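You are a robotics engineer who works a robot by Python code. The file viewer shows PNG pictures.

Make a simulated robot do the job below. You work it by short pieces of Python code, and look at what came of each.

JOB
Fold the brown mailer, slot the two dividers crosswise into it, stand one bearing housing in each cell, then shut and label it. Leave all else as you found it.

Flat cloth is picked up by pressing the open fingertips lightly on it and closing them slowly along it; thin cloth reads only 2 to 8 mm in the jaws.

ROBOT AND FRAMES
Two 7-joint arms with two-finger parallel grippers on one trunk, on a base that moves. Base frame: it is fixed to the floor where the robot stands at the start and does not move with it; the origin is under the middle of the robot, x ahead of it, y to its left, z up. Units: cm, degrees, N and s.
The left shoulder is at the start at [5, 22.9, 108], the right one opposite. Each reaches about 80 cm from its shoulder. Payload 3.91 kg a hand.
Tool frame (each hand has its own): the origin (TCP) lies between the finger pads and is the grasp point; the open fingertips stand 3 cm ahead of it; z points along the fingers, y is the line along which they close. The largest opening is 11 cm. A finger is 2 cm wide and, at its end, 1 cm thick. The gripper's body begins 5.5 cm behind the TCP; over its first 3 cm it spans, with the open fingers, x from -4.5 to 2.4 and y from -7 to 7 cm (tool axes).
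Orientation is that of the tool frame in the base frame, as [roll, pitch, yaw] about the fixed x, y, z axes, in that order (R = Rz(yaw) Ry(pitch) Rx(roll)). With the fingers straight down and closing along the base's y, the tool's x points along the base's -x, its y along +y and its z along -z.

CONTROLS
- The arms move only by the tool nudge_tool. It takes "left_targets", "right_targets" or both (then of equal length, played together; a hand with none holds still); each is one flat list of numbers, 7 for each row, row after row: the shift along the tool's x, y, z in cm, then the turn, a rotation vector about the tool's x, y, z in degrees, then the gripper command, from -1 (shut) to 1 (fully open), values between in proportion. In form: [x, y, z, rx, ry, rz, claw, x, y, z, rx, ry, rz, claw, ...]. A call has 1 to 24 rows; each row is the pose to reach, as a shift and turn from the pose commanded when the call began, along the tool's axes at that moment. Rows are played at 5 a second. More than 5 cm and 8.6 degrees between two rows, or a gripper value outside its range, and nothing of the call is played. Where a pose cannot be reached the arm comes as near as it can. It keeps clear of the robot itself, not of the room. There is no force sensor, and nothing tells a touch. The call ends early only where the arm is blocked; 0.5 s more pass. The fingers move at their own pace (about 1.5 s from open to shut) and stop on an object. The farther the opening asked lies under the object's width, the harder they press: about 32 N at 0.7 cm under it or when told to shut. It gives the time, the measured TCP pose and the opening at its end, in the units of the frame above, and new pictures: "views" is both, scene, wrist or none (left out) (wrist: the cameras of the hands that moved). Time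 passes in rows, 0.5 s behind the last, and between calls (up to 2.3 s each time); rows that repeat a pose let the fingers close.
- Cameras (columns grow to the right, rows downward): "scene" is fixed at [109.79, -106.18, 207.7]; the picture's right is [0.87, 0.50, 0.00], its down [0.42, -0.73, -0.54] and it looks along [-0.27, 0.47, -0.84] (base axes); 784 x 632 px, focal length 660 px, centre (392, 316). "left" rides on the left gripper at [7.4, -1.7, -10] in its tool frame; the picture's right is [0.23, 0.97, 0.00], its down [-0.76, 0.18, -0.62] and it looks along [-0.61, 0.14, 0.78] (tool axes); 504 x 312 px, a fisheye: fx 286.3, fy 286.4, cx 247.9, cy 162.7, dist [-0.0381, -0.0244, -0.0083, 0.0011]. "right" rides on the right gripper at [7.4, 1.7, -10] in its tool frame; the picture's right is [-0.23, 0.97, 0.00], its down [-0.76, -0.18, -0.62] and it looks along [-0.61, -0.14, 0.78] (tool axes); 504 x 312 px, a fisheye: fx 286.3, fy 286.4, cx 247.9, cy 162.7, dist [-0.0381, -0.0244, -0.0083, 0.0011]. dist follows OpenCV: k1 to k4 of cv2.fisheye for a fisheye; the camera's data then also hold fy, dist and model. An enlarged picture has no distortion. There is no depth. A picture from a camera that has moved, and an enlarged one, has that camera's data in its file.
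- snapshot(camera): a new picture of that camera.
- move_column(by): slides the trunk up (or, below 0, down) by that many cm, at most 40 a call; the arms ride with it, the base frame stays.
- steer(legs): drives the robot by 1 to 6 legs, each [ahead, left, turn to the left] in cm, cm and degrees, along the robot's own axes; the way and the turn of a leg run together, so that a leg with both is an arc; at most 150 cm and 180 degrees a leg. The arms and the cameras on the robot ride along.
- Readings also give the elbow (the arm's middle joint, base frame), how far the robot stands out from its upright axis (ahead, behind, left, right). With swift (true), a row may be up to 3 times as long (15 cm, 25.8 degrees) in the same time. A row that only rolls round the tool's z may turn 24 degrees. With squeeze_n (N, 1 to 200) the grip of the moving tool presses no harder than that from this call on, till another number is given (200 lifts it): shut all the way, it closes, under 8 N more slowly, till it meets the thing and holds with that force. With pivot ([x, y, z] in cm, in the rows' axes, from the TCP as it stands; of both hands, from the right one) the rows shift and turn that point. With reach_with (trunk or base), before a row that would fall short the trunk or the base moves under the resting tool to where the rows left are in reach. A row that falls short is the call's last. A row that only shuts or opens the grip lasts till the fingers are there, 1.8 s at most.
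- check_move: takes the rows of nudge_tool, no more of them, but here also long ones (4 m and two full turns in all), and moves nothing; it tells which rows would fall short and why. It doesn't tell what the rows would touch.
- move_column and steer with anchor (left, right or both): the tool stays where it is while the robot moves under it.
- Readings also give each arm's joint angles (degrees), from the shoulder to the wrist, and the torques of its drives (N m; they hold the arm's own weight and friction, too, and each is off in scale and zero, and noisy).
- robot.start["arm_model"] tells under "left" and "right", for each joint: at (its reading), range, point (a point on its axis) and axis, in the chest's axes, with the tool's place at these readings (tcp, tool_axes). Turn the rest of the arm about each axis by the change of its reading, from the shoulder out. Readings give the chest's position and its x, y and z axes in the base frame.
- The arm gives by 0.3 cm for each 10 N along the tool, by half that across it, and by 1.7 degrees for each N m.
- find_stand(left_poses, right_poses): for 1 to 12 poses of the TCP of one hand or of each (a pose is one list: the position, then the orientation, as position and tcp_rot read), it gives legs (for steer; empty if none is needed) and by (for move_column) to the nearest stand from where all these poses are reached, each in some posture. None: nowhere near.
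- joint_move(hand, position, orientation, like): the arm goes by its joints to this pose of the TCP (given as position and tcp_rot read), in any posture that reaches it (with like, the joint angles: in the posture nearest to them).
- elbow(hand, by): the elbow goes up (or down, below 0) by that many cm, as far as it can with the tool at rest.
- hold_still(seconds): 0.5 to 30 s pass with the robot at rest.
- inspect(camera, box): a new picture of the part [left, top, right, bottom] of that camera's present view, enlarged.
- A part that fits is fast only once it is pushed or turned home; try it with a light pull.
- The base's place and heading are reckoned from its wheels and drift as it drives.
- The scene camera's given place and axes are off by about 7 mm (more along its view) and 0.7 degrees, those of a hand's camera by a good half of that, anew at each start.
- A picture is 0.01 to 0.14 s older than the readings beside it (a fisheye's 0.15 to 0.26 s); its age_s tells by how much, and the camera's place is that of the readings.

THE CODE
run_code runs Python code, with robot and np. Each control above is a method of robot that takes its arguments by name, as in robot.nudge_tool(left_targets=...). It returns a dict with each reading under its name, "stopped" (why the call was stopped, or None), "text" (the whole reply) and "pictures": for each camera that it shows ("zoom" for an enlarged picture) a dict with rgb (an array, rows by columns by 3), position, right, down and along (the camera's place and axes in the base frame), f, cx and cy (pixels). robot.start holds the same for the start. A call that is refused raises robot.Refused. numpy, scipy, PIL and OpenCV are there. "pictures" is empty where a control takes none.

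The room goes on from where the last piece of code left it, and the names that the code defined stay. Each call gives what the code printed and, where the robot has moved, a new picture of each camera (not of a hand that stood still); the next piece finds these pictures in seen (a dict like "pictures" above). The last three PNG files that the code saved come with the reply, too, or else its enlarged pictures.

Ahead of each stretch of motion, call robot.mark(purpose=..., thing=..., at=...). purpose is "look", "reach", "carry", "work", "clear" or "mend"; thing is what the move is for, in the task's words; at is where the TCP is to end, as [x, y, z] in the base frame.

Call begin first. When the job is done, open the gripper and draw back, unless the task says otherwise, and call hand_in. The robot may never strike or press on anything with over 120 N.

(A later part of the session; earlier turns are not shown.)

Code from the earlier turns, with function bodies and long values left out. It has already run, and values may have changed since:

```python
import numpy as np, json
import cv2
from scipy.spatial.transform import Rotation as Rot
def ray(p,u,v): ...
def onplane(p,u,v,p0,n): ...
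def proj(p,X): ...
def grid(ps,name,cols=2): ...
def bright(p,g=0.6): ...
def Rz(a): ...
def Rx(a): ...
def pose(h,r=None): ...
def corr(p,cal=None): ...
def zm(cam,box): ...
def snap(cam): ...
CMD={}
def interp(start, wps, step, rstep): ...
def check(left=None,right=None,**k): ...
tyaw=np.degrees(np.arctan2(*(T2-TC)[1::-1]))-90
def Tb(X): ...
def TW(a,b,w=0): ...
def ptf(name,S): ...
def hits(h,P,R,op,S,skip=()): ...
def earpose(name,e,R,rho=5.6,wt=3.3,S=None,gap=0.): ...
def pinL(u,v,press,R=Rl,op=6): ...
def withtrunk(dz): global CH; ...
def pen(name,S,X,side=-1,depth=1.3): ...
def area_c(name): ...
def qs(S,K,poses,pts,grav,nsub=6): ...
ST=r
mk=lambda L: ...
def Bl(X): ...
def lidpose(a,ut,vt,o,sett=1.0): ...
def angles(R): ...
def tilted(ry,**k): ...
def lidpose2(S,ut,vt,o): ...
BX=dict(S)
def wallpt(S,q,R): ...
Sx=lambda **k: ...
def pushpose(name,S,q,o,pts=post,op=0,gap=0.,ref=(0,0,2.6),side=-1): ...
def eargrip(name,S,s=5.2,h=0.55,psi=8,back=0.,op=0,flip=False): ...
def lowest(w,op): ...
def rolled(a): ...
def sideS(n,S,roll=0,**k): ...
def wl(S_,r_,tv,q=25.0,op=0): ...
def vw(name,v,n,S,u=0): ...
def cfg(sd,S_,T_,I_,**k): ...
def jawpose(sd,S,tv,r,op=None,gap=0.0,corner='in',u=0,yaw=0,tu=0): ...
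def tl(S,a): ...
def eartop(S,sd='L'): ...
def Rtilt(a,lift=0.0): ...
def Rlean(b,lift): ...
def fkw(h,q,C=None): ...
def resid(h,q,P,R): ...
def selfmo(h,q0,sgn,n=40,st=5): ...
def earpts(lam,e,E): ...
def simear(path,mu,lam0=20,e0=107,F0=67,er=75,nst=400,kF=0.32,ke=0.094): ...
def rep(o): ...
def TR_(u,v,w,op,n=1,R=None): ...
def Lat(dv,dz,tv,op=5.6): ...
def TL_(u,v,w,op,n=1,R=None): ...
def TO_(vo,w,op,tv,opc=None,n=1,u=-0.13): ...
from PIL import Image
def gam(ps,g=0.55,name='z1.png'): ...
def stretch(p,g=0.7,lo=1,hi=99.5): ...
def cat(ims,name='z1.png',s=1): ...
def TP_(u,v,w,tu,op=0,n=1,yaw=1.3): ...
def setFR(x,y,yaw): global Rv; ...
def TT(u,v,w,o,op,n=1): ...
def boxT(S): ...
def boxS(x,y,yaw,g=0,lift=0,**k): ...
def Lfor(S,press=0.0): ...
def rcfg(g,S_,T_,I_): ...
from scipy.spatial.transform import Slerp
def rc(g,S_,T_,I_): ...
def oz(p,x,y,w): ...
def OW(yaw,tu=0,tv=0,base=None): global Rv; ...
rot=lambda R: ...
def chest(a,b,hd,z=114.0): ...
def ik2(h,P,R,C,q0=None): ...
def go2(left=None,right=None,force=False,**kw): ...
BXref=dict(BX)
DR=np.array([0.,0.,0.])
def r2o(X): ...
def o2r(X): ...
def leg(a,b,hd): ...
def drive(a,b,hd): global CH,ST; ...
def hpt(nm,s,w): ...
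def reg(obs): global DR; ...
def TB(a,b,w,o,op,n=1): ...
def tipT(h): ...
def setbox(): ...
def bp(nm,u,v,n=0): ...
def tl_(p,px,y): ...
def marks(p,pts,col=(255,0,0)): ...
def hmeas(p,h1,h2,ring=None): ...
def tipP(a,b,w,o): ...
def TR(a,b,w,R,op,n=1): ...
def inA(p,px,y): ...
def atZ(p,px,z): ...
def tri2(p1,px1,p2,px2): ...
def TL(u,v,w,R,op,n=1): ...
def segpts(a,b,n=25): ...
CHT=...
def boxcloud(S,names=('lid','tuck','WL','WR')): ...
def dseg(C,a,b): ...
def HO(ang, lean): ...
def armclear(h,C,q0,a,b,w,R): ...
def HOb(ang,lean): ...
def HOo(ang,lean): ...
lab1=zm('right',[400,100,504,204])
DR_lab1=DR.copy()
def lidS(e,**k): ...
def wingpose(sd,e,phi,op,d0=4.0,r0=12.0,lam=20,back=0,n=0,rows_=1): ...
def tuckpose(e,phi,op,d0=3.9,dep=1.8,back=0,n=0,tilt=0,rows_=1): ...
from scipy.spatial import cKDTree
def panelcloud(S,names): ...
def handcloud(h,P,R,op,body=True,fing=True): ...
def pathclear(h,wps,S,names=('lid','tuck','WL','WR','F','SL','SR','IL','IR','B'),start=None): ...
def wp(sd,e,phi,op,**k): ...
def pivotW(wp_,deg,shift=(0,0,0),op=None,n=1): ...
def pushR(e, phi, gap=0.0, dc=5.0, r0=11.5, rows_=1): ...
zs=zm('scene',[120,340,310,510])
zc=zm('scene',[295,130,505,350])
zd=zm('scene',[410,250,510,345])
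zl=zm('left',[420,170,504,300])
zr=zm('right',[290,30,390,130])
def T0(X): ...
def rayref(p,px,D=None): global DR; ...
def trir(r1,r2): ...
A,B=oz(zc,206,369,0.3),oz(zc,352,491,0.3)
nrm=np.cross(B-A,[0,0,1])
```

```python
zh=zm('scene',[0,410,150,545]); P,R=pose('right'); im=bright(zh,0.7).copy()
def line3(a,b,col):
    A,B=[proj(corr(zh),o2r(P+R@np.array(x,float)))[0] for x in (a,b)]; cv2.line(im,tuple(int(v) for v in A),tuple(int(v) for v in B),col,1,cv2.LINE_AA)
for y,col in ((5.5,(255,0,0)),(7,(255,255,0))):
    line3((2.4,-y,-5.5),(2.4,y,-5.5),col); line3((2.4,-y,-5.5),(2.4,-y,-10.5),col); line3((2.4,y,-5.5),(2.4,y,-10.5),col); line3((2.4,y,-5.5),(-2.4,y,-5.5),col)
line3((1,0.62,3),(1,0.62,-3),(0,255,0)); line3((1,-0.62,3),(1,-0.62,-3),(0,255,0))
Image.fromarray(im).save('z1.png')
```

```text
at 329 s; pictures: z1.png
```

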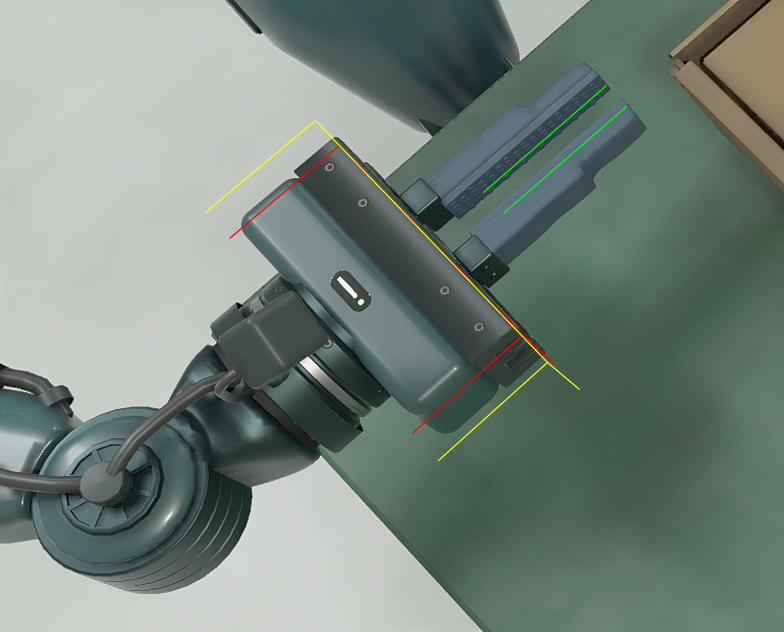

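```python
LAT=np.array([np.cos(np.radians(65.3)),np.sin(np.radians(65.3)),0]); LNG=np.array([LAT[1],-LAT[0],0]); LC=np.array([29.75,84.07,7.17])
def sideR(ang,inc):   # table frame
    a,t=np.radians([ang,inc]); z=np.array([np.cos(a)*np.cos(t),np.sin(a)*np.cos(t),-np.sin(t)]); x=np.array([np.sin(a),-np.cos(a),0]); return np.c_[x,np.cross(z,x),z]
tipL=LC+0.5*LNG+1.5*LAT; RgT=sideR(76,3)
Lab2hand=(RgT.T@np.c_[LNG,LAT,[0,0,1]],RgT.T@(LC-tipL))   # label axes and corner in the hand frame (from the tip)
def placeT(roll):
    A=Rz(-1.2)@Rx(-roll); corner=np.array([18.6,31.2,7.65])+Rz(-1.2)@np.array([-5.75,3.85,0])-A@np.array([0,7.7,0])
    R=A@Lab2hand[0].T; return corner-R@Lab2hand[1],R
tpP,RpT=placeT(24); print(np.round(tipL,2),np.round(tpP,2),np.round(RpT[:,2],2))
GUS=np.array([[6.8+(24.2-6.8)*s+(18.3-6.8-(24.2-6.8)*s)*t,77.1-1.5*s*(1-t)-t,0.3+20.2*t] for s in np.linspace(0,1,25) for t in np.linspace(0,1,30)])
PLATE=np.array([[5.7+19*s+3.2*t,68.7-1.6*s+42*t,0.3] for s in np.linspace(0,1,25) for t in np.linspace(0,1,50)])
BOXT=np.array([Tb(x)-[0,0,0.2] for x in panelcloud(dict(BXref,lid=94.5,WL=90,WR=90,tuck=90),['lid','SL','SR','F','B','TL','TR'])])
def ikT(C,q0,tip,RT):
    R=Rz(tyaw)@RT; P=TW(*tip)-3*R[:,2]; q,e,pts=ik2('right',P,R,C,q0); T=np.array([Tb(p)-[0,0,0.2] for p in pts])
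    return q,round(e,2),np.round(T[3]),np.round(T[5]),{n:round(float(dseg(Cc,T[3],T[5])),1) for n,Cc in (('chart',CHT),('box',BOXT))}
q0=np.array([50,45,-65,100,-25,50,0.])
for st in [(-26,58,15),(-26,62,12),(-26,66,8),(-26,70,4),(-26,74,0)]:
    C=chest(*st,z=114.5); print(st)
    for t,R in ((tipL,RgT),(tpP,RpT)):
        q,*o=ikT(C,q0,t,R); print('   ',np.round(q).astype(int),*o)
H=handcloud('right',tipL-3*RgT[:,2],RgT,2.5); print('gusset',cKDTree(GUS).query(H)[0].min(),'chart',cKDTree(CHT).query(H)[0].min(),'lowest',H[:,2].min())
H=handcloud('right',tpP-3*RpT[:,2],RpT,0.1,fing=False); print('box',cKDTree(BOXT).query(H)[0].min())
```

```text
[30.83 85.22  7.17] [13.31 29.5  10.17] [-0.17  0.88 -0.45]
(-26, 58, 15)
    [ 47   9 -61  58 -32  20 -16] 0.0 [ 8. 40. 14.] [26. 64.  8.] {'chart': 12.9, 'box': 5.6}
    [ 44  97 -77  94 -19  75 -25] 0.0 [-8.  7. 36.] [17. 10. 20.] {'chart': 57.6, 'box': 15.4}
(-26, 62, 12)
    [ 47  12 -63  61 -32  23 -15] 0.0 [ 7. 41. 14.] [26. 64.  8.] {'chart': 12.8, 'box': 5.7}
    [ 44  93 -73  86 -22  83 -25] 0.0 [-9. 10. 35.] [17. 10. 20.] {'chart': 57.6, 'box': 15.4}
(-26, 66, 8)
    [ 47  13 -64  62 -31  26 -14] 0.0 [ 6. 42. 14.] [26. 64.  8.] {'chart': 12.4, 'box': 6.3}
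    [ 45  86 -69  75 -27  91 -23] 0.0 [-10.  14.  32.] [17. 10. 20.] {'chart': 57.1, 'box': 15.4}
(-26, 70, 4)
    [ 48  13 -65  61 -31  30 -14] 0.0 [ 4. 44. 15.] [26. 64.  8.] {'chart': 12.0, 'box': 7.5}
    [ 49  77 -67  63 -33 101 -23] 0.0 [-10.  18.  30.] [17. 10. 20.] {'chart': 55.5, 'box': 15.4}
(-26, 74, 0)
    [ 49  13 -66  60 -31  35 -14] 0.0 [ 3. 46. 15.] [26. 64.  8.] {'chart': 11.4, 'box': 9.1}
    [ 58  67 -69  46 -39 111 -25] 0.0 [-9. 23. 28.] [17. 10. 20.] {'chart': 51.8, 'box': 15.4}
gusset 1.2453384321606644 chart 8.86224051664504 lowest 0.624448884783007
box 0.14046018636052213
at 329 s; pictures: none, as the robot has not moved
```

```python
BXref.update(x=51.85,y=-77.68,yaw=-11.0,lid=94.5,WL=90,WR=90,tuck=92)
DR=np.array([0,0,BX['yaw']-BXref['yaw']]); d=np.array([BX['x'],BX['y'],0])-r2o([BXref['x'],BXref['y'],0]); DR[:2]=d[:2]; print('DR',DR); setbox()
def TS(tip,RT,op,n=1):
    R=Rz(tyaw+DR[2])@RT; return (r2o(TW(*tip))-3*R[:,2],R,op,n)
x,y,hh=ST['robot x, y, heading']; c0=Tb(o2r([x,y,80]))[:2]; h0=hh-tyaw-DR[2]; print(c0,h0,tipT('right'))
def before(tip,RT,st):   # pose now that lands at tip/RT after driving to st
    A=Rz(h0-st[2]); return np.r_[c0,0]+A@(np.array(tip,float)-[st[0],st[1],0]),A@RT
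st=(-26,68,6); t1,R1=before((24,63,17),sideR(76,10),st); print(np.round(t1,1))
sl=Slerp([0,1],Rot.from_matrix([CMD['right'][1],TS(t1,R1,2)[1]]))
tp0=tipT('right')
Rw=[TR(tp0[0]+1,tp0[1]-1,14,sl(0.2).as_matrix(),1.6),TR(15,15.5,17.5,sl(0.6).as_matrix(),2.2),TS(t1,R1,2.6)]
tl,_=before((1.4,99,16),np.eye(3),st)
Lw=[TB(tl[0],tl[1],16,(h0,0,0),9)]
print(pathclear('right',Rw,BX)); check(left=Lw,right=Rw)
q=np.array(ST['right_joint angles'],float)
for P,R,o in interp(CMD['right'],Rw,4.5,8.2)[::3]:
    q,er,pts=ik2('right',P,R,ST,q); print(np.round(q).astype(int),round(er,2),np.round(Tb(o2r(pts[3]))))
```

```text
DR [0.04 0.19 0.03]
[-27.24  27.56] -1.8057998536493542 [ 9.88 17.22  9.06]
[21.6 15.8 17. ]
[(3.1, 10.1), (4.4, 10.8), (5.8, 11.7), (6.4, 12.0), (6.9, 12.4), (7.5, 12.7), (8.1, 13.0), (8.6, 13.2), (8.5, 13.0), (8.3, 12.8), (8.2, 12.6), (8.1, 12.4), (8.0, 12.3)]
13 rows: every row is in reach
[ 16  51 -39 102 -35  56 -85] 0.0 [-17. -19.  16.]
[ 18  58 -40 109 -29  47 -66] 0.0 [-17. -21.  19.]
[ 25  62 -44 111 -26  39 -45] 0.0 [-16. -22.  21.]
[ 36  62 -54 110 -27  32 -21] 0.0 [-13. -23.  23.]
[ 51  61 -66 106 -31  28   6] 0.0 [-10. -22.  25.]
at 329 s; pictures: scene
```

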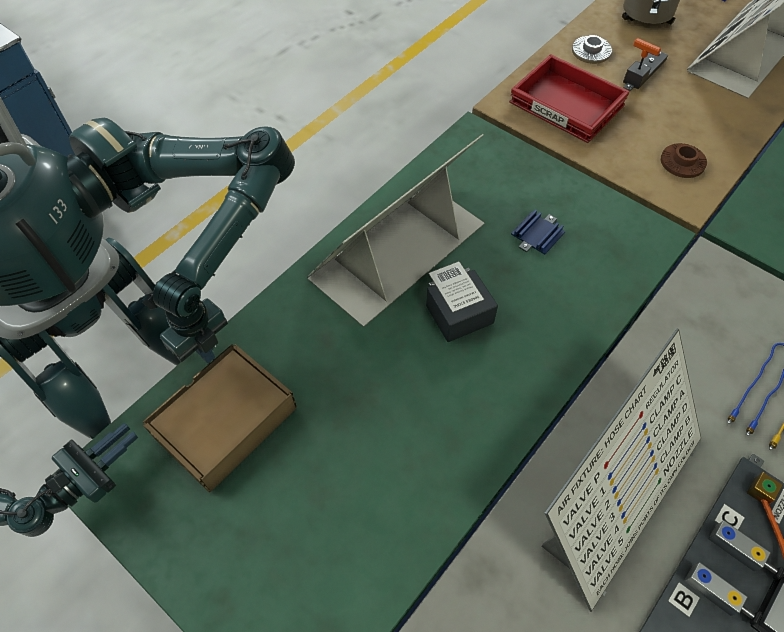

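```python
robot.mark(purpose='reach',thing='label',at=[float(x) for x in TS(tipL,RgT,0)[0]])
r=go2(left=Lw,right=Rw)
print(np.round(Tb(o2r(ST['right_elbow']))),np.round(Tb(o2r(ST['left_elbow']))))
if r is not None and not r['stopped']:
    r=drive(*st); print(tipT('right'),tipT('left'),np.round(Tb(o2r(ST['right_elbow']))))
    pr=snap('right'); zs=zm('scene',[280,230,510,420]); Image.fromarray(bright(zs,0.7)).save('z2.png')
    Image.fromarray(cv2.resize(marks(pr,[TW(*LC),TW(*(LC+7.7*LAT)),TW(*(LC+11.5*LNG)),TW(32.24,80.39,0),TW(41.8,76.15,0),TW(24.73,67.13,0.3),TW(24.19,75.56,0.3)]),None,fx=2,fy=2)).save('z1.png')
```

```text
left t 332.0 tip [-14.86  22.95  16.1 ] err [-0.19 -0.09  0.1 ] rot err [-0.01 -0.2   0.07] w 8.98 q [ 114.   77. -107.  137.  -82.   90. -122.] tq [8.74, -4.71, 2.55, 0.26, 0.06, 0.32, 0.17]
right t 332.0 tip [  3.36 -15.47  16.96] err [-0.12 -0.08 -0.03] rot err [-0.06  0.13 -0.1 ] w 2.62 q [ 49.  61. -64. 106. -33.  28.   8.] tq [10.45, 4.31, 7.89, 1.96, 0.44, -0.17, -0.18]
[-10. -22.  24.] [-13.  80.  38.]
leg [2.7, 40.4, 7.8] stopped None t 336.1 now [-25.9  67.2] 5.4 chest z 114.77
[24.03 61.73 16.94] [ 1.69 98.08 16.08] [-3. 20. 24.]
at 336 s; pictures: scene, right, left, z2.png, z1.png
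```

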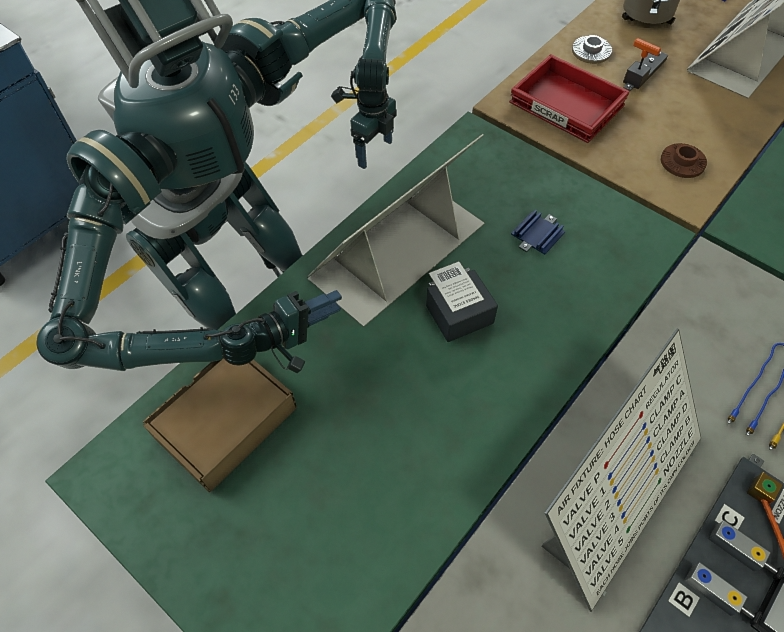

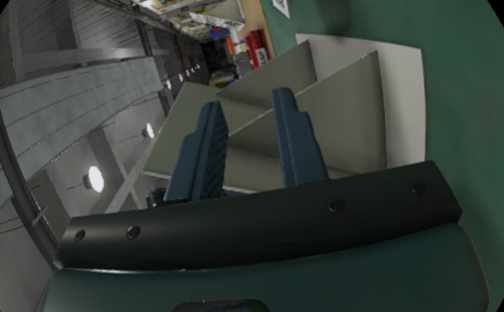

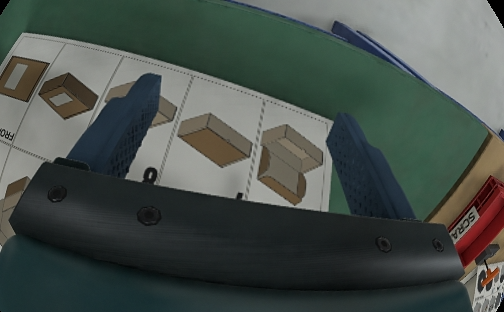

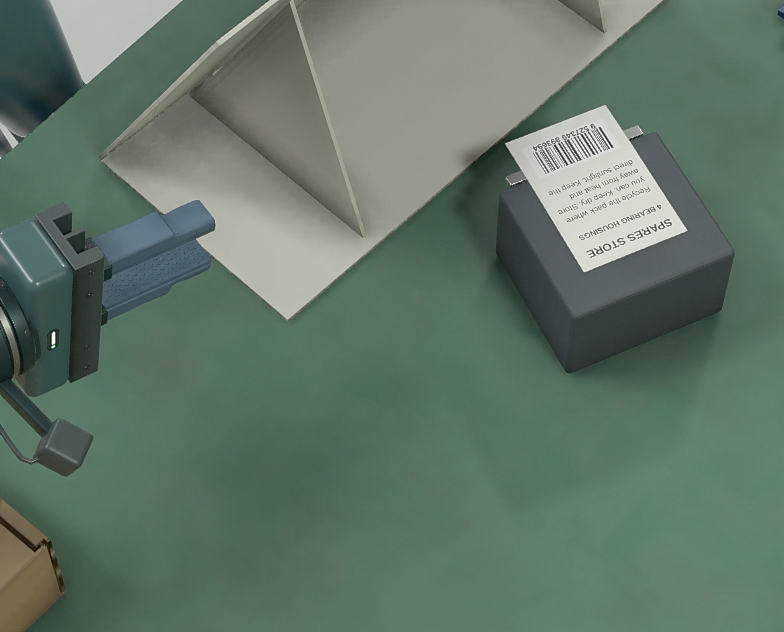

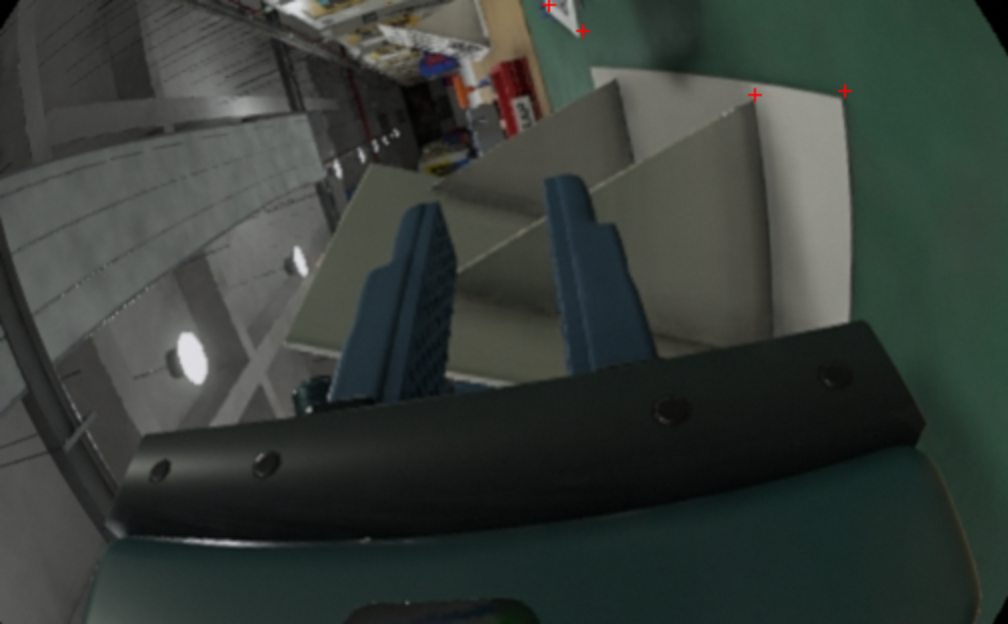

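```python
z1=zm('right',[255,0,335,80]); z2=zm('right',[360,10,440,90]); z3=zm('left',[0,40,110,130])
grid([bright(z1,0.7),bright(z2,0.7),bright(z3,0.7)],'z1.png',2)
```

```text
at 336 s; pictures: z1.png
```

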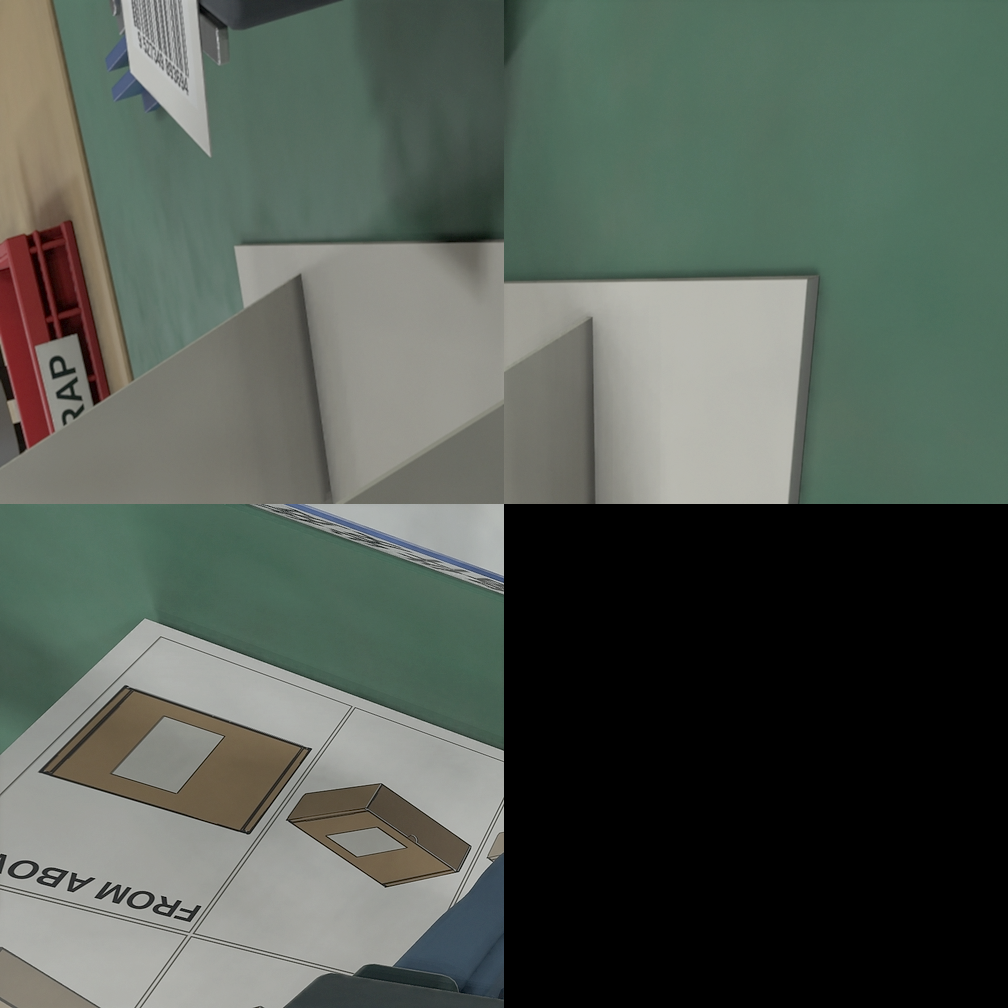

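```python
reg([(z1,TW(29.75,84.07,7.2),(210,156)),(z1,TW(32.95,91.02,7.2),(132,74)),(z1,TW(31.45,81.93,7.0),(222,65)),(z2,TW(24.73,67.13,0.3),(303,279)),(z2,TW(24.19,75.4,0.3),(88,317)),(z1,TW(26.24,100.6,0.3),(301,273))]); setbox()
print(tipT('right'), trir(rayref(zd,(187,153)),rayref(z1,(210,156),DR)),trir(rayref(zd,(387,77)),rayref(z1,(132,74),DR)))
# where the scene camera sees the fingertips
P,R=pose('right'); zf=zm('scene',[295,280,355,335]); im=bright(zf,0.7).copy()
for X in [(1,1.3,3),(-1,1.3,3),(1,-1.3,3),(-1,-1.3,3),(1,-2.3,3),(-1,-2.3,3)]:
    x,y=proj(corr(zf),o2r(P+R@np.array(X)))[0]; cv2.drawMarker(im,(int(x),int(y)),(255,0,0),cv2.MARKER_CROSS,12,1)
Image.fromarray(im).save('z1.png')
pre=tipL-RgT[:,2]*4.2+np.array([0.3,0,0.3])
Rw=[TS((28,71,13.5),sideR(76,9),2.6),TS((29.6,77,9.8),sideR(76,6),2.6),TS(pre,RgT,2.6,2)]
check(right=Rw+[TS(tipL,RgT,2.6)])
q=np.array(ST['right_joint angles'],float); TB_=cKDTree(BOXT); TG=cKDTree(np.vstack([GUS,CHT,PLATE]))
for P,R,o in interp(CMD['right'],Rw+[TS(tipL,RgT,2.6)],4.5,8.2):
    q,er,pts=ik2('right',P,R,ST,q); T=np.array([Tb(o2r(p))-[0,0,0.2] for p in pts]); H=np.array([Tb(o2r(p))-[0,0,0.2] for p in handcloud('right',P,R,o)[::5]])
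    print(np.round(q).astype(int),round(er,2),np.round(T[3]),np.round(T[5]),'arm-box',round(dseg(BOXT,T[3],T[5]),1),'hand-box',round(TB_.query(H)[0].min(),1),'hand-chart',round(TG.query(H)[0].min(),1))
```

```text
DR [-0.26  0.38  0.64] res [ 0.18  0.1   0.11  0.03  0.29  0.   -0.09 -0.15 -0.04  0.05 -0.11 -0.11]
[24.31 61.35 16.94] (array([29.86, 83.93,  7.37]), np.float64(0.02)) (array([33.04, 90.91,  7.29]), np.float64(0.12))
8 rows: every row is in reach
[ 51  54 -67 102 -35  26   8] 0.0 [-1. 22. 23.] [20. 44. 19.] arm-box 11.9 hand-box 8.1 hand-chart 8.2
[ 52  48 -69  97 -37  25   8] 0.0 [ 1. 25. 22.] [21. 47. 18.] arm-box 11.1 hand-box 7.4 hand-chart 7.2
[ 53  41 -70  92 -38  24   7] 0.0 [ 3. 28. 21.] [23. 50. 17.] arm-box 10.3 hand-box 6.9 hand-chart 6.2
[ 50  35 -69  86 -38  24   3] 0.0 [ 4. 31. 18.] [24. 53. 15.] arm-box 8.5 hand-box 6.9 hand-chart 5.8
[ 48  28 -66  79 -37  26  -1] 0.0 [ 4. 34. 16.] [24. 56. 12.] arm-box 6.9 hand-box 8.2 hand-chart 3.4
[ 46  23 -64  74 -37  27  -5] 0.0 [ 4. 36. 15.] [25. 58. 10.] arm-box 5.9 hand-box 10.0 hand-chart 2.2
[ 44  18 -62  68 -36  29 -10] 0.0 [ 4. 39. 14.] [25. 60.  9.] arm-box 5.2 hand-box 12.1 hand-chart 1.0
[ 46  10 -62  60 -37  29 -12] 0.0 [ 5. 43. 14.] [26. 64.  8.] arm-box 6.8 hand-box 16.2 hand-chart 1.0
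at 336 s; pictures: scene, z1.png
```

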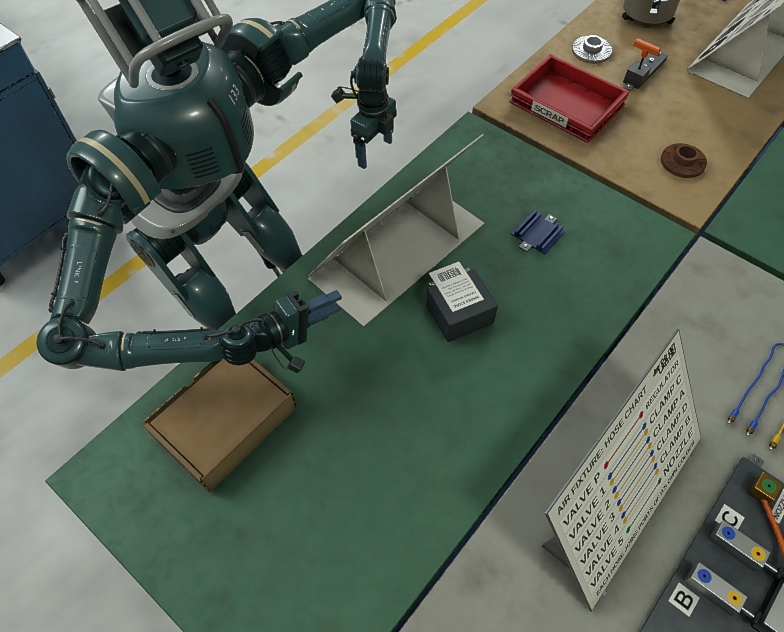

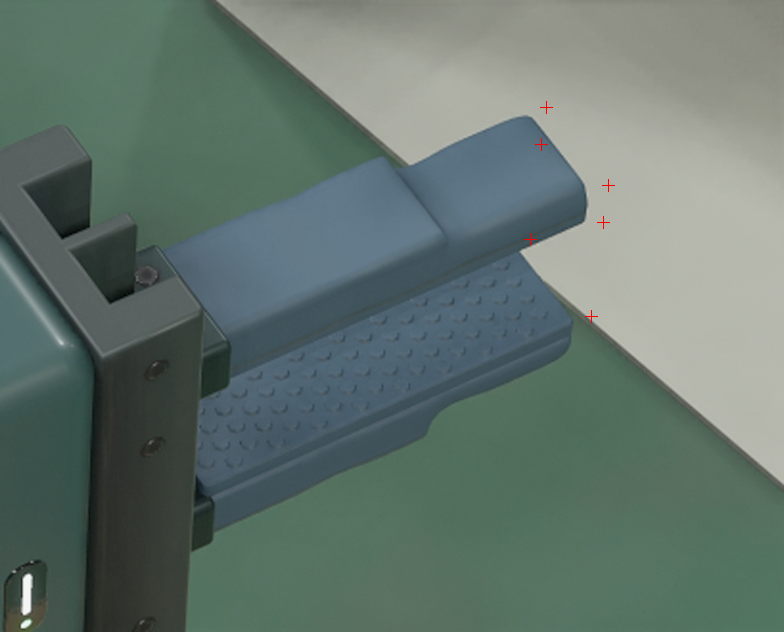

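```python
r=robot.elbow(hand='right',by=9); ST=r; print(r['stopped'],np.round(Tb(o2r(ST['right_elbow']))),np.round(ST['right_joint angles']),tipT('right'))
Rw=[TS((28,71,13.5),sideR(76,9),2.6),TS((29.6,77,9.8),sideR(76,6),2.6),TS(pre+[0,0,0.1],sideR(76,4),2.6,2)]
q=np.array(ST['right_joint angles'],float); ok=True
for P,R,o in interp(CMD['right'],Rw+[TS(tipL,RgT,2.6)],4.5,8.2):
    q,er,pts=ik2('right',P,R,ST,q); T=np.array([Tb(o2r(p))-[0,0,0.2] for p in pts]); d=dseg(BOXT,T[3],T[5]); ok&=d>6.5
    print(np.round(q).astype(int),round(er,2),np.round(T[3]),np.round(T[5]),'arm-box',round(d,1),'arm-chart',round(dseg(CHT,T[3],T[5]),1))
if ok:
    r=go2(right=Rw); print(tipT('right'),np.round(Tb(o2r(ST['right_elbow']))))
    zf=zm('scene',[385,245,475,325]); zr=zm('right',[170,10,330,170]); Image.fromarray(bright(zf,0.7)).save('z1.png'); Image.fromarray(bright(zr,0.6)).save('z2.png')
```

```text
None [-0. 20. 33.] [  89.   61. -114.  106.   20.   26.  -35.] [24.29 61.37 16.99]
[  84   55 -110  102   23   24  -38] 0.0 [ 3. 22. 32.] [20. 44. 19.] arm-box 11.9 arm-chart 24.3
[  81   49 -107   97   24   23  -40] 0.0 [ 5. 25. 30.] [21. 47. 18.] arm-box 11.3 arm-chart 21.5
[  78   42 -105   92   25   22  -41] 0.0 [ 6. 28. 29.] [23. 50. 17.] arm-box 11.5 arm-chart 19.0
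[  73   36 -102   86   26   22  -44] 0.0 [ 8. 30. 26.] [24. 53. 15.] arm-box 10.7 arm-chart 17.2
[ 69  30 -99  79  27  24 -46] 0.0 [ 8. 33. 24.] [24. 56. 12.] arm-box 10.0 arm-chart 15.9
[ 67  26 -98  74  27  25 -48] 0.0 [ 9. 35. 23.] [25. 58. 11.] arm-box 9.7 arm-chart 15.1
[ 65  22 -97  69  27  26 -49] 0.0 [ 9. 38. 22.] [25. 60.  9.] arm-box 9.6 arm-chart 14.4
[ 64  13 -96  60  27  27 -49] 0.0 [ 9. 42. 21.] [26. 64.  8.] arm-box 10.8 arm-chart 12.4
right t 339.7 tip [10.93 50.01  7.77] err [ 0.07 -0.08 -0.02] rot err [ 0.07  0.29 -0.01] w 2.62 q [ 64.  22. -96.  69.  25.  26. -48.] tq [14.62, 0.25, 7.37, 1.57, 0.37, 0.49, -0.17]
[30.18 81.08  7.77] [ 8. 38. 22.]
at 340 s; pictures: scene, right, z1.png, z2.png
```

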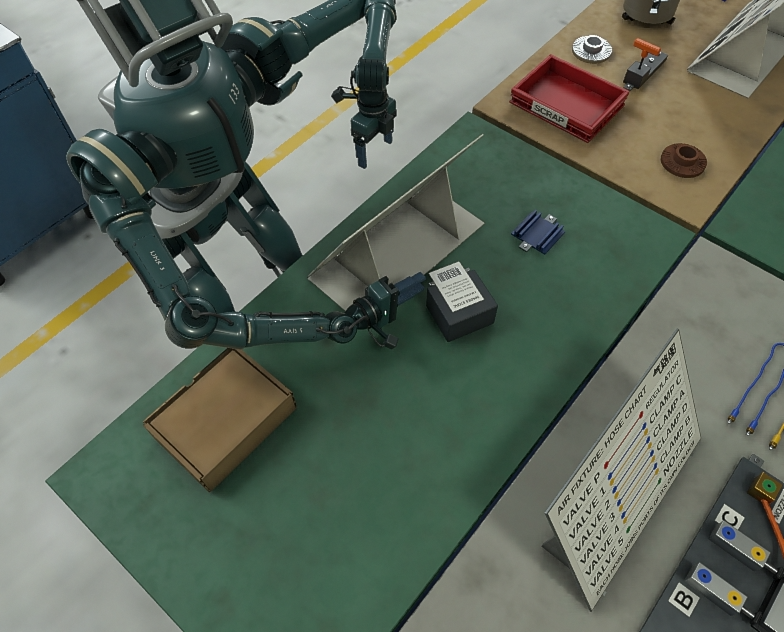

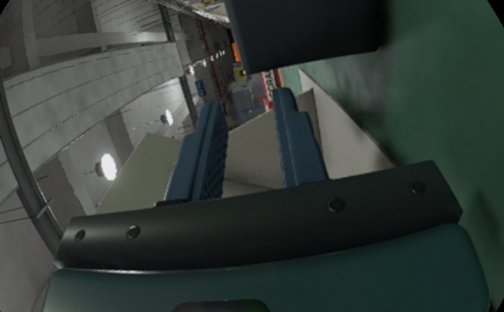

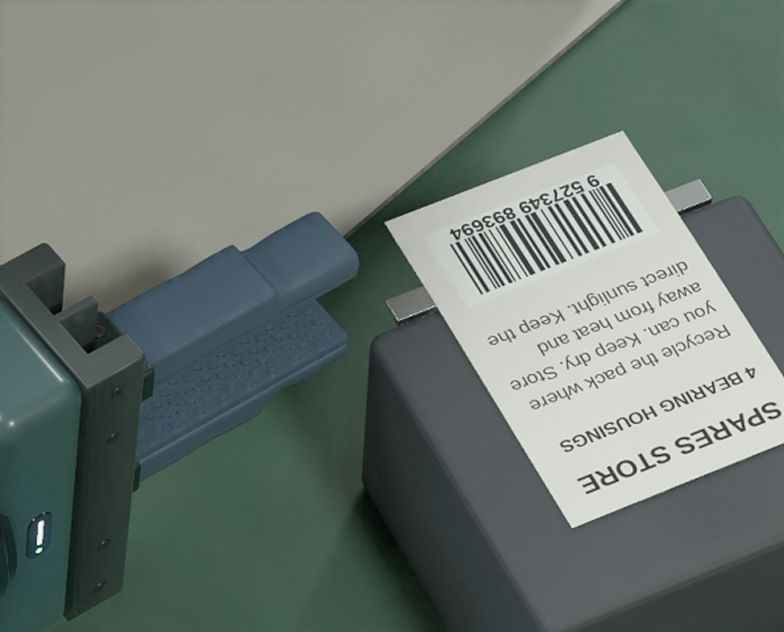

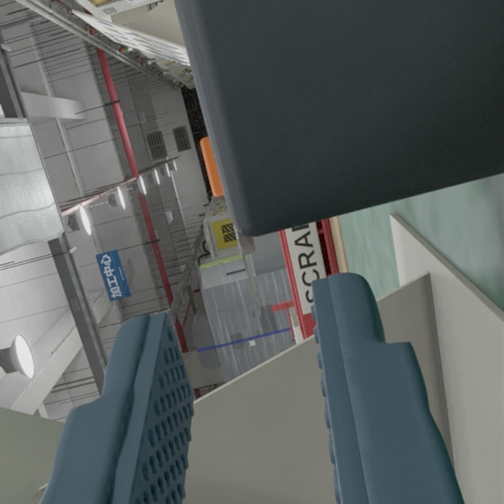

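```python
P,R=pose('right'); zr2=zm('right',[225,65,275,115]); Image.fromarray(bright(zr2,0.6)).save('z1.png')
def LL(X): d=Tb(X)-[0,0,0.2]-LC; return np.round([d@LNG,d@LAT,d[2]+LC[2]],2)
for nm,X,px in [('low +x',(1,1.3,3),(347,338)),('low -x',(-1,1.3,3),(317,298)),('up +x',(1,-1.3,3),(358,272))]:
    Xo=o2r(P+R@np.array(X)); print(nm,'model',LL(Xo),'seen',LL(oz(zf,*px,Xo[2]-80)))
for nm,px,w in [('corner',(385,222),7.2),('far',(623,130),7.2),('bar front',(386,301),7.05),('bar back',(399,320),7.05),('disp',(371,345),6.9)]: print(nm,LL(oz(zf,*px,w)))
```

```text
low +x model [ 2.63 -2.44  6.47] seen [ 2.76 -2.59  6.47]
low -x model [ 0.67 -2.82  6.48] seen [ 1.17 -2.73  6.48]
up +x model [ 2.61 -2.26  9.06] seen [ 2.47 -2.22  9.06]
corner [ 0.08 -0.05  7.2 ]
far [0.11 7.63 7.2 ]
bar front [ 2.45 -1.22  7.05]
bar back [ 3.19 -1.19  7.05]
disp [ 3.53 -2.24  6.9 ]
at 340 s; pictures: z1.png
```

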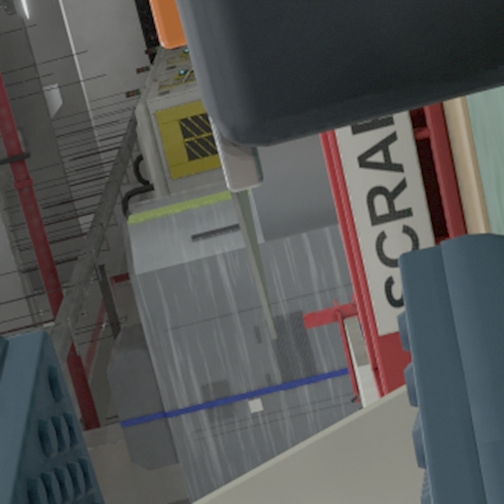

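```python
c_,e_=trir(rayref(zf,(385,222)),rayref(zr2,(275,338),DR)); print(c_,e_, trir(rayref(zf,(386,301)),rayref(zr2,(231,190),DR)))
tipG=LC+0.45*LNG+1.5*LAT; tipG[2]=7.25
r=go2(right=[TS(tipG-RgT[:,2]*2.4,RgT,2.2,1),TS(tipG,RgT,1.8,2)])
P,R=pose('right'); print(LL(o2r(P+3*R[:,2])))
zf=zm('scene',[385,245,475,325]); zg=zm('scene',[340,255,430,345]); zr=zm('right',[200,40,300,140]); Image.fromarray(bright(zf,0.7)).save('z1.png'); Image.fromarray(bright(zg,0.7)).save('z2.png'); Image.fromarray(bright(zr,0.6)).save('z3.png')
```

```text
[29.95 83.85  7.44] 0.08 (array([31.66, 81.7 ,  7.43]), np.float64(0.07))
right t 340.8 tip [11.24 54.41  7.17] err [-0.22  0.22 -0.08] rot err [-0.1   0.02  0.19] w 1.84 q [ 63.  13. -95.  60.  24.  27. -48.] tq [14.79, -0.68, 7.15, 1.71, 0.32, 0.5, -0.17]
[0.15 1.61 7.17]
at 341 s; pictures: scene, right, z1.png, z2.png, z3.png
```

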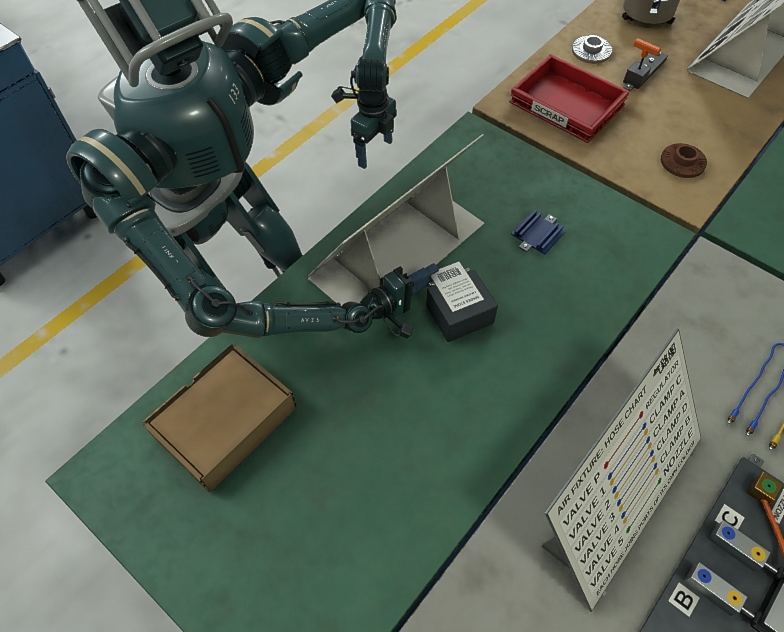

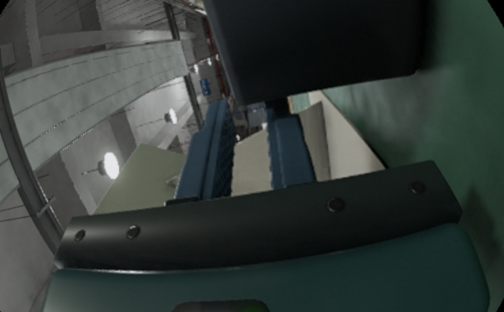

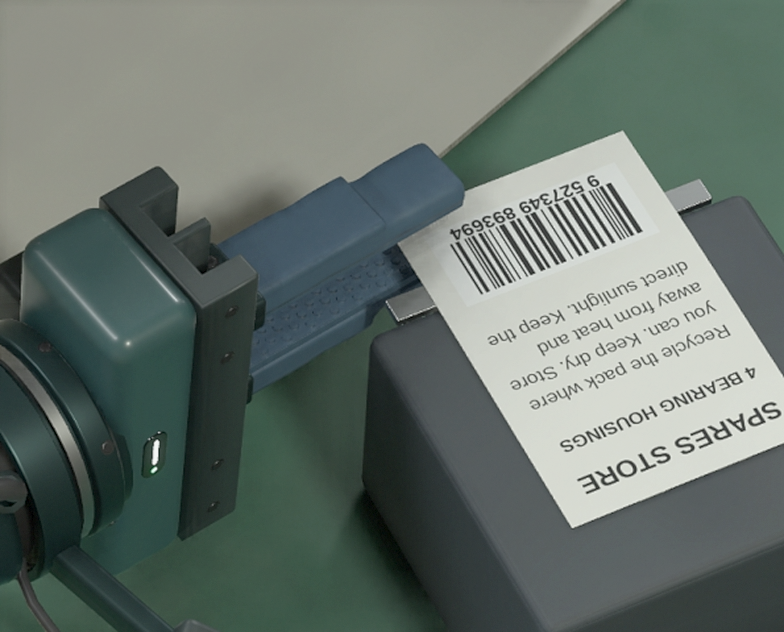

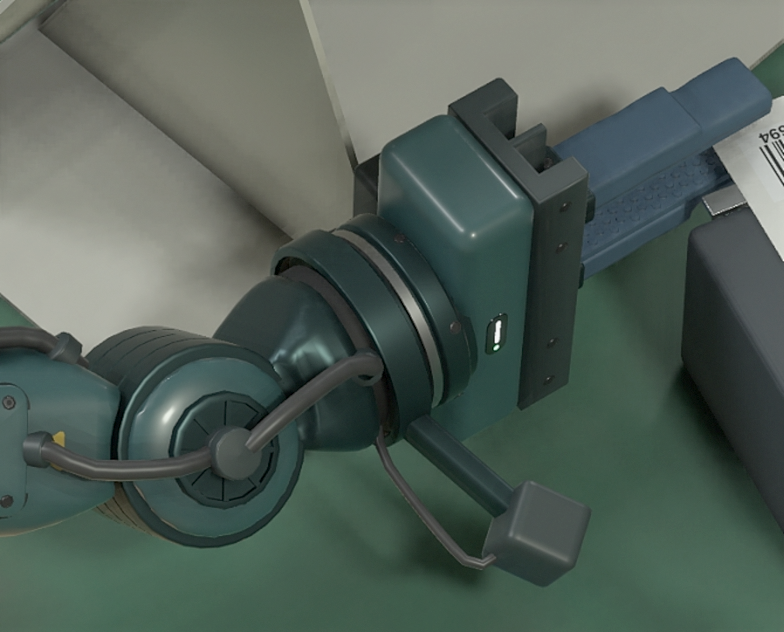

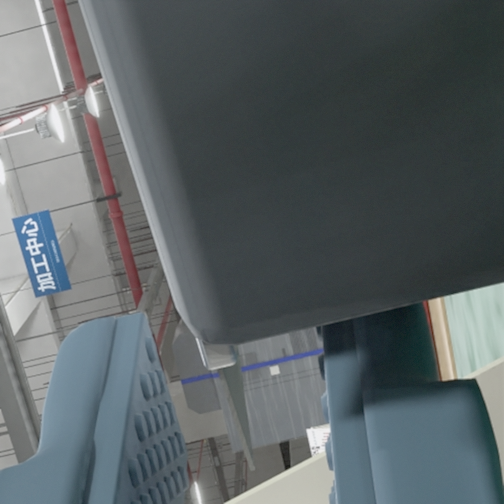

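```python
X=onplane(corr(zr),253,470,P+R@np.array([0,0,1.42]),R[:,2]); print('corner in tool',np.round(R.T@(X-P),2))
tipG=LC+0.82*LNG+1.55*LAT; tipG[2]=7.35
r=go2(right=[TS(tipG,RgT,1.3,1),TS(tipG,RgT,0,1)]); 
P,R=pose('right'); print(LL(o2r(P+3*R[:,2])))
zf=zm('scene',[385,245,505,345]); zr=zm('right',[200,40,300,140]); Image.fromarray(bright(zf,0.7)).save('z1.png'); Image.fromarray(bright(zr,0.6)).save('z3.png')
```

```text
corner in tool [-0.39 -0.16  1.42]
right t 341.4 tip [11.66 54.31  7.57] err [-0.15  0.22  0.21] rot err [ 0.15 -0.24  0.19] w 0.0 q [ 63.  13. -95.  60.  24.  28. -47.] tq [13.36, -0.56, 6.04, 1.39, 0.24, 0.14, -0.09]
[0.58 1.69 7.57]
at 341 s; pictures: scene, right, z1.png, z3.png
```

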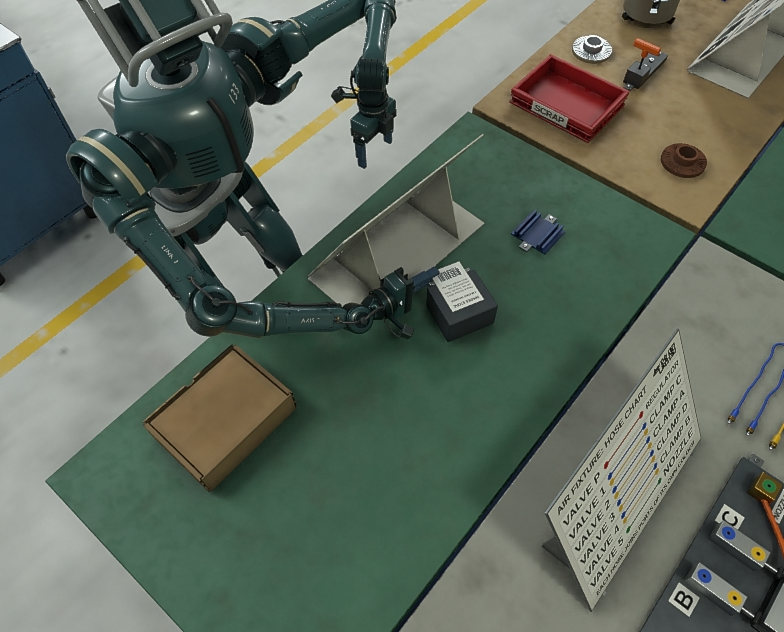

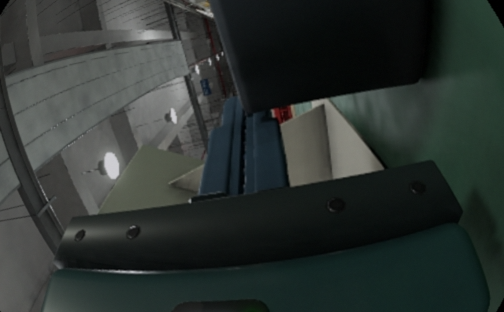

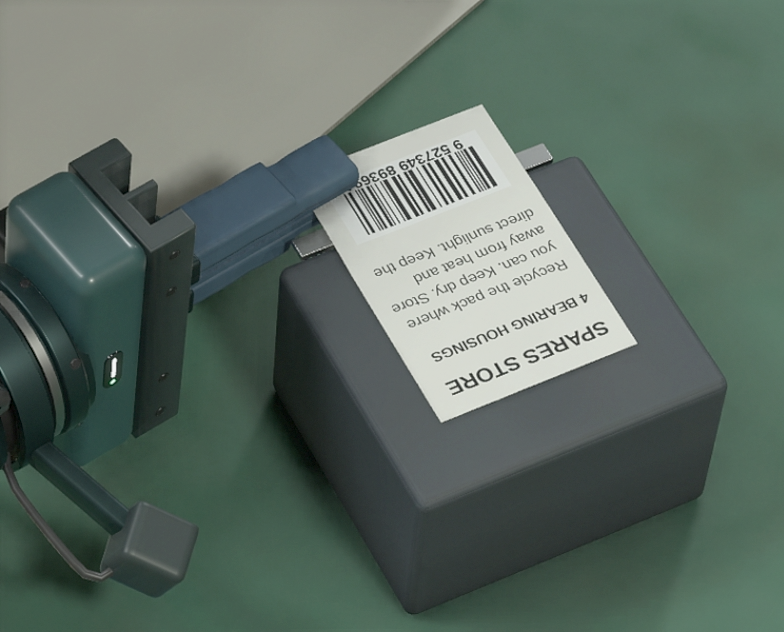

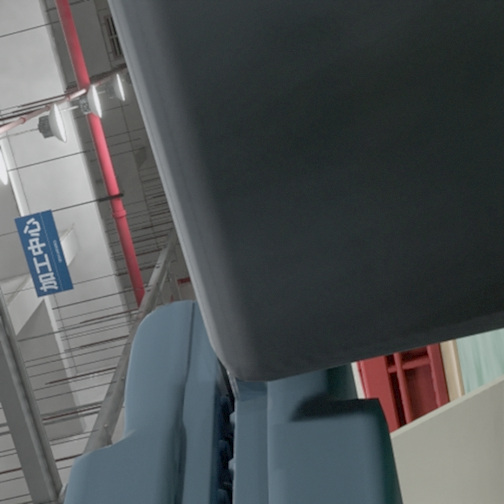

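```python
robot.mark(purpose='work',thing='label',at=[float(x) for x in TS(tipG+[0,0,4],RgT,0)[0]])
r=go2(right=[TS(tipG+[0,0,1.8],RgT,0,3)]); 
P,R=pose('right'); print(LL(o2r(P+3*R[:,2])))
zf=zm('scene',[385,235,505,345]); zr=zm('right',[170,0,330,160]); Image.fromarray(bright(zf,0.7)).save('z1.png'); Image.fromarray(bright(zr,0.6)).save('z3.png')
```

```text
right t 342.3 tip [11.66 54.25  9.24] err [-0.16  0.17  0.09] rot err [-0.12 -0.07  0.09] w 0.0 q [ 65.  15. -95.  63.  24.  25. -46.] tq [15.35, -0.62, 7.03, 1.47, 0.31, 0.53, -0.08]
[0.6  1.64 9.24]
at 342 s; pictures: scene, right, z1.png, z3.png
```

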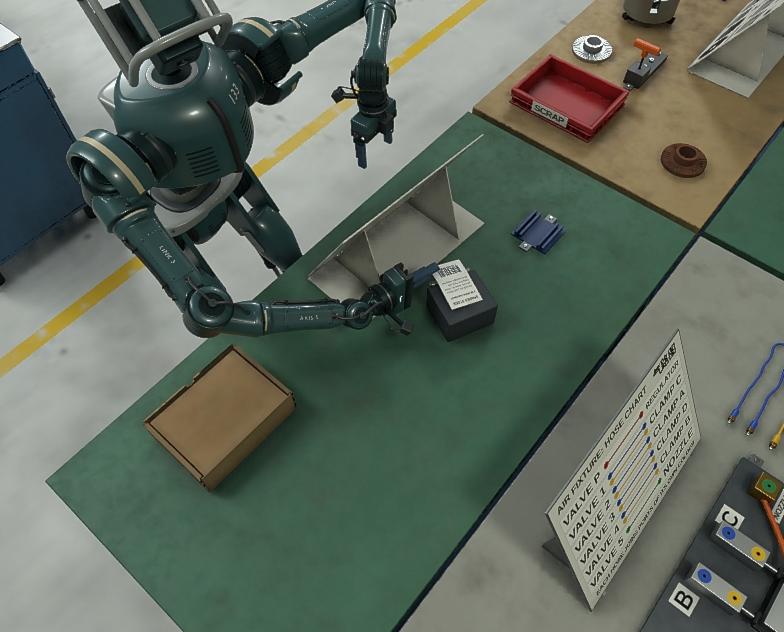

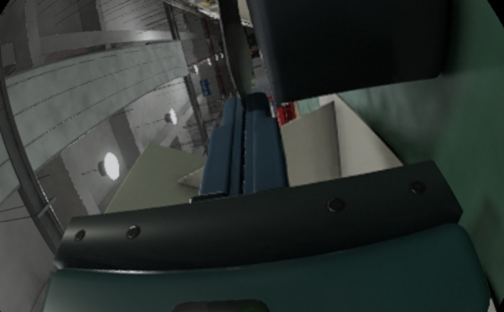

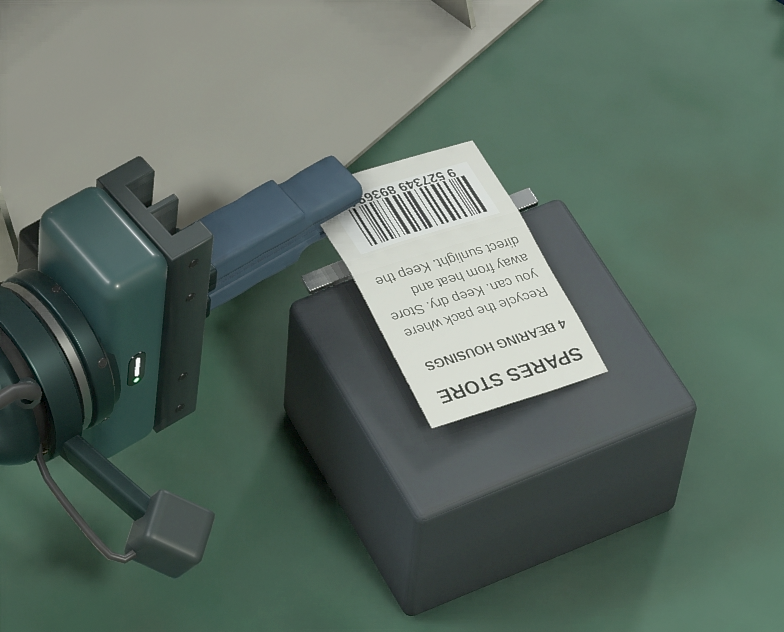

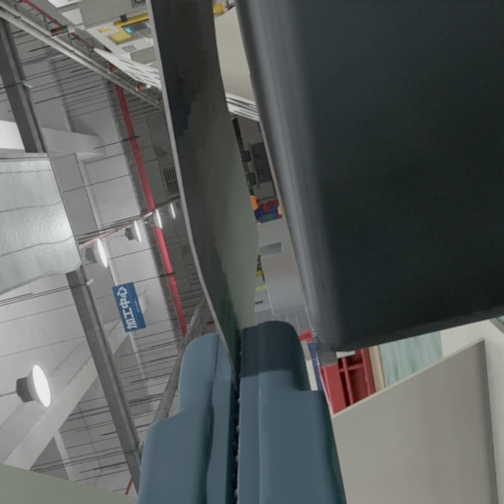

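```python
robot.mark(purpose='carry',thing='label',at=[float(x) for x in TS(tpP,RpT,0)[0]])
r=go2(right=[TS(tipG+[0,-0.3,4.8],RgT,0,2),TS((30,78,15),sideR(77,5),0,2)]); 
P,R=pose('right'); print(tipT('right'))
zf=zm('scene',[365,245,485,355]); zr=zm('right',[150,0,350,160]); Image.fromarray(bright(zf,0.7)).save('z1.png'); Image.fromarray(bright(zr,0.6)).save('z3.png')
```

```text
right t 343.6 tip [10.7  47.1  14.87] err [-0.1   0.18 -0.12] rot err [-0.06  0.22 -0.11] w 0.0 q [  75.   30. -100.   83.   28.   22.  -43.] tq [15.14, -0.2, 7.61, 0.67, 0.19, 0.57, -0.08]
[29.9  78.18 14.87]
at 344 s; pictures: scene, right, z1.png, z3.png
```

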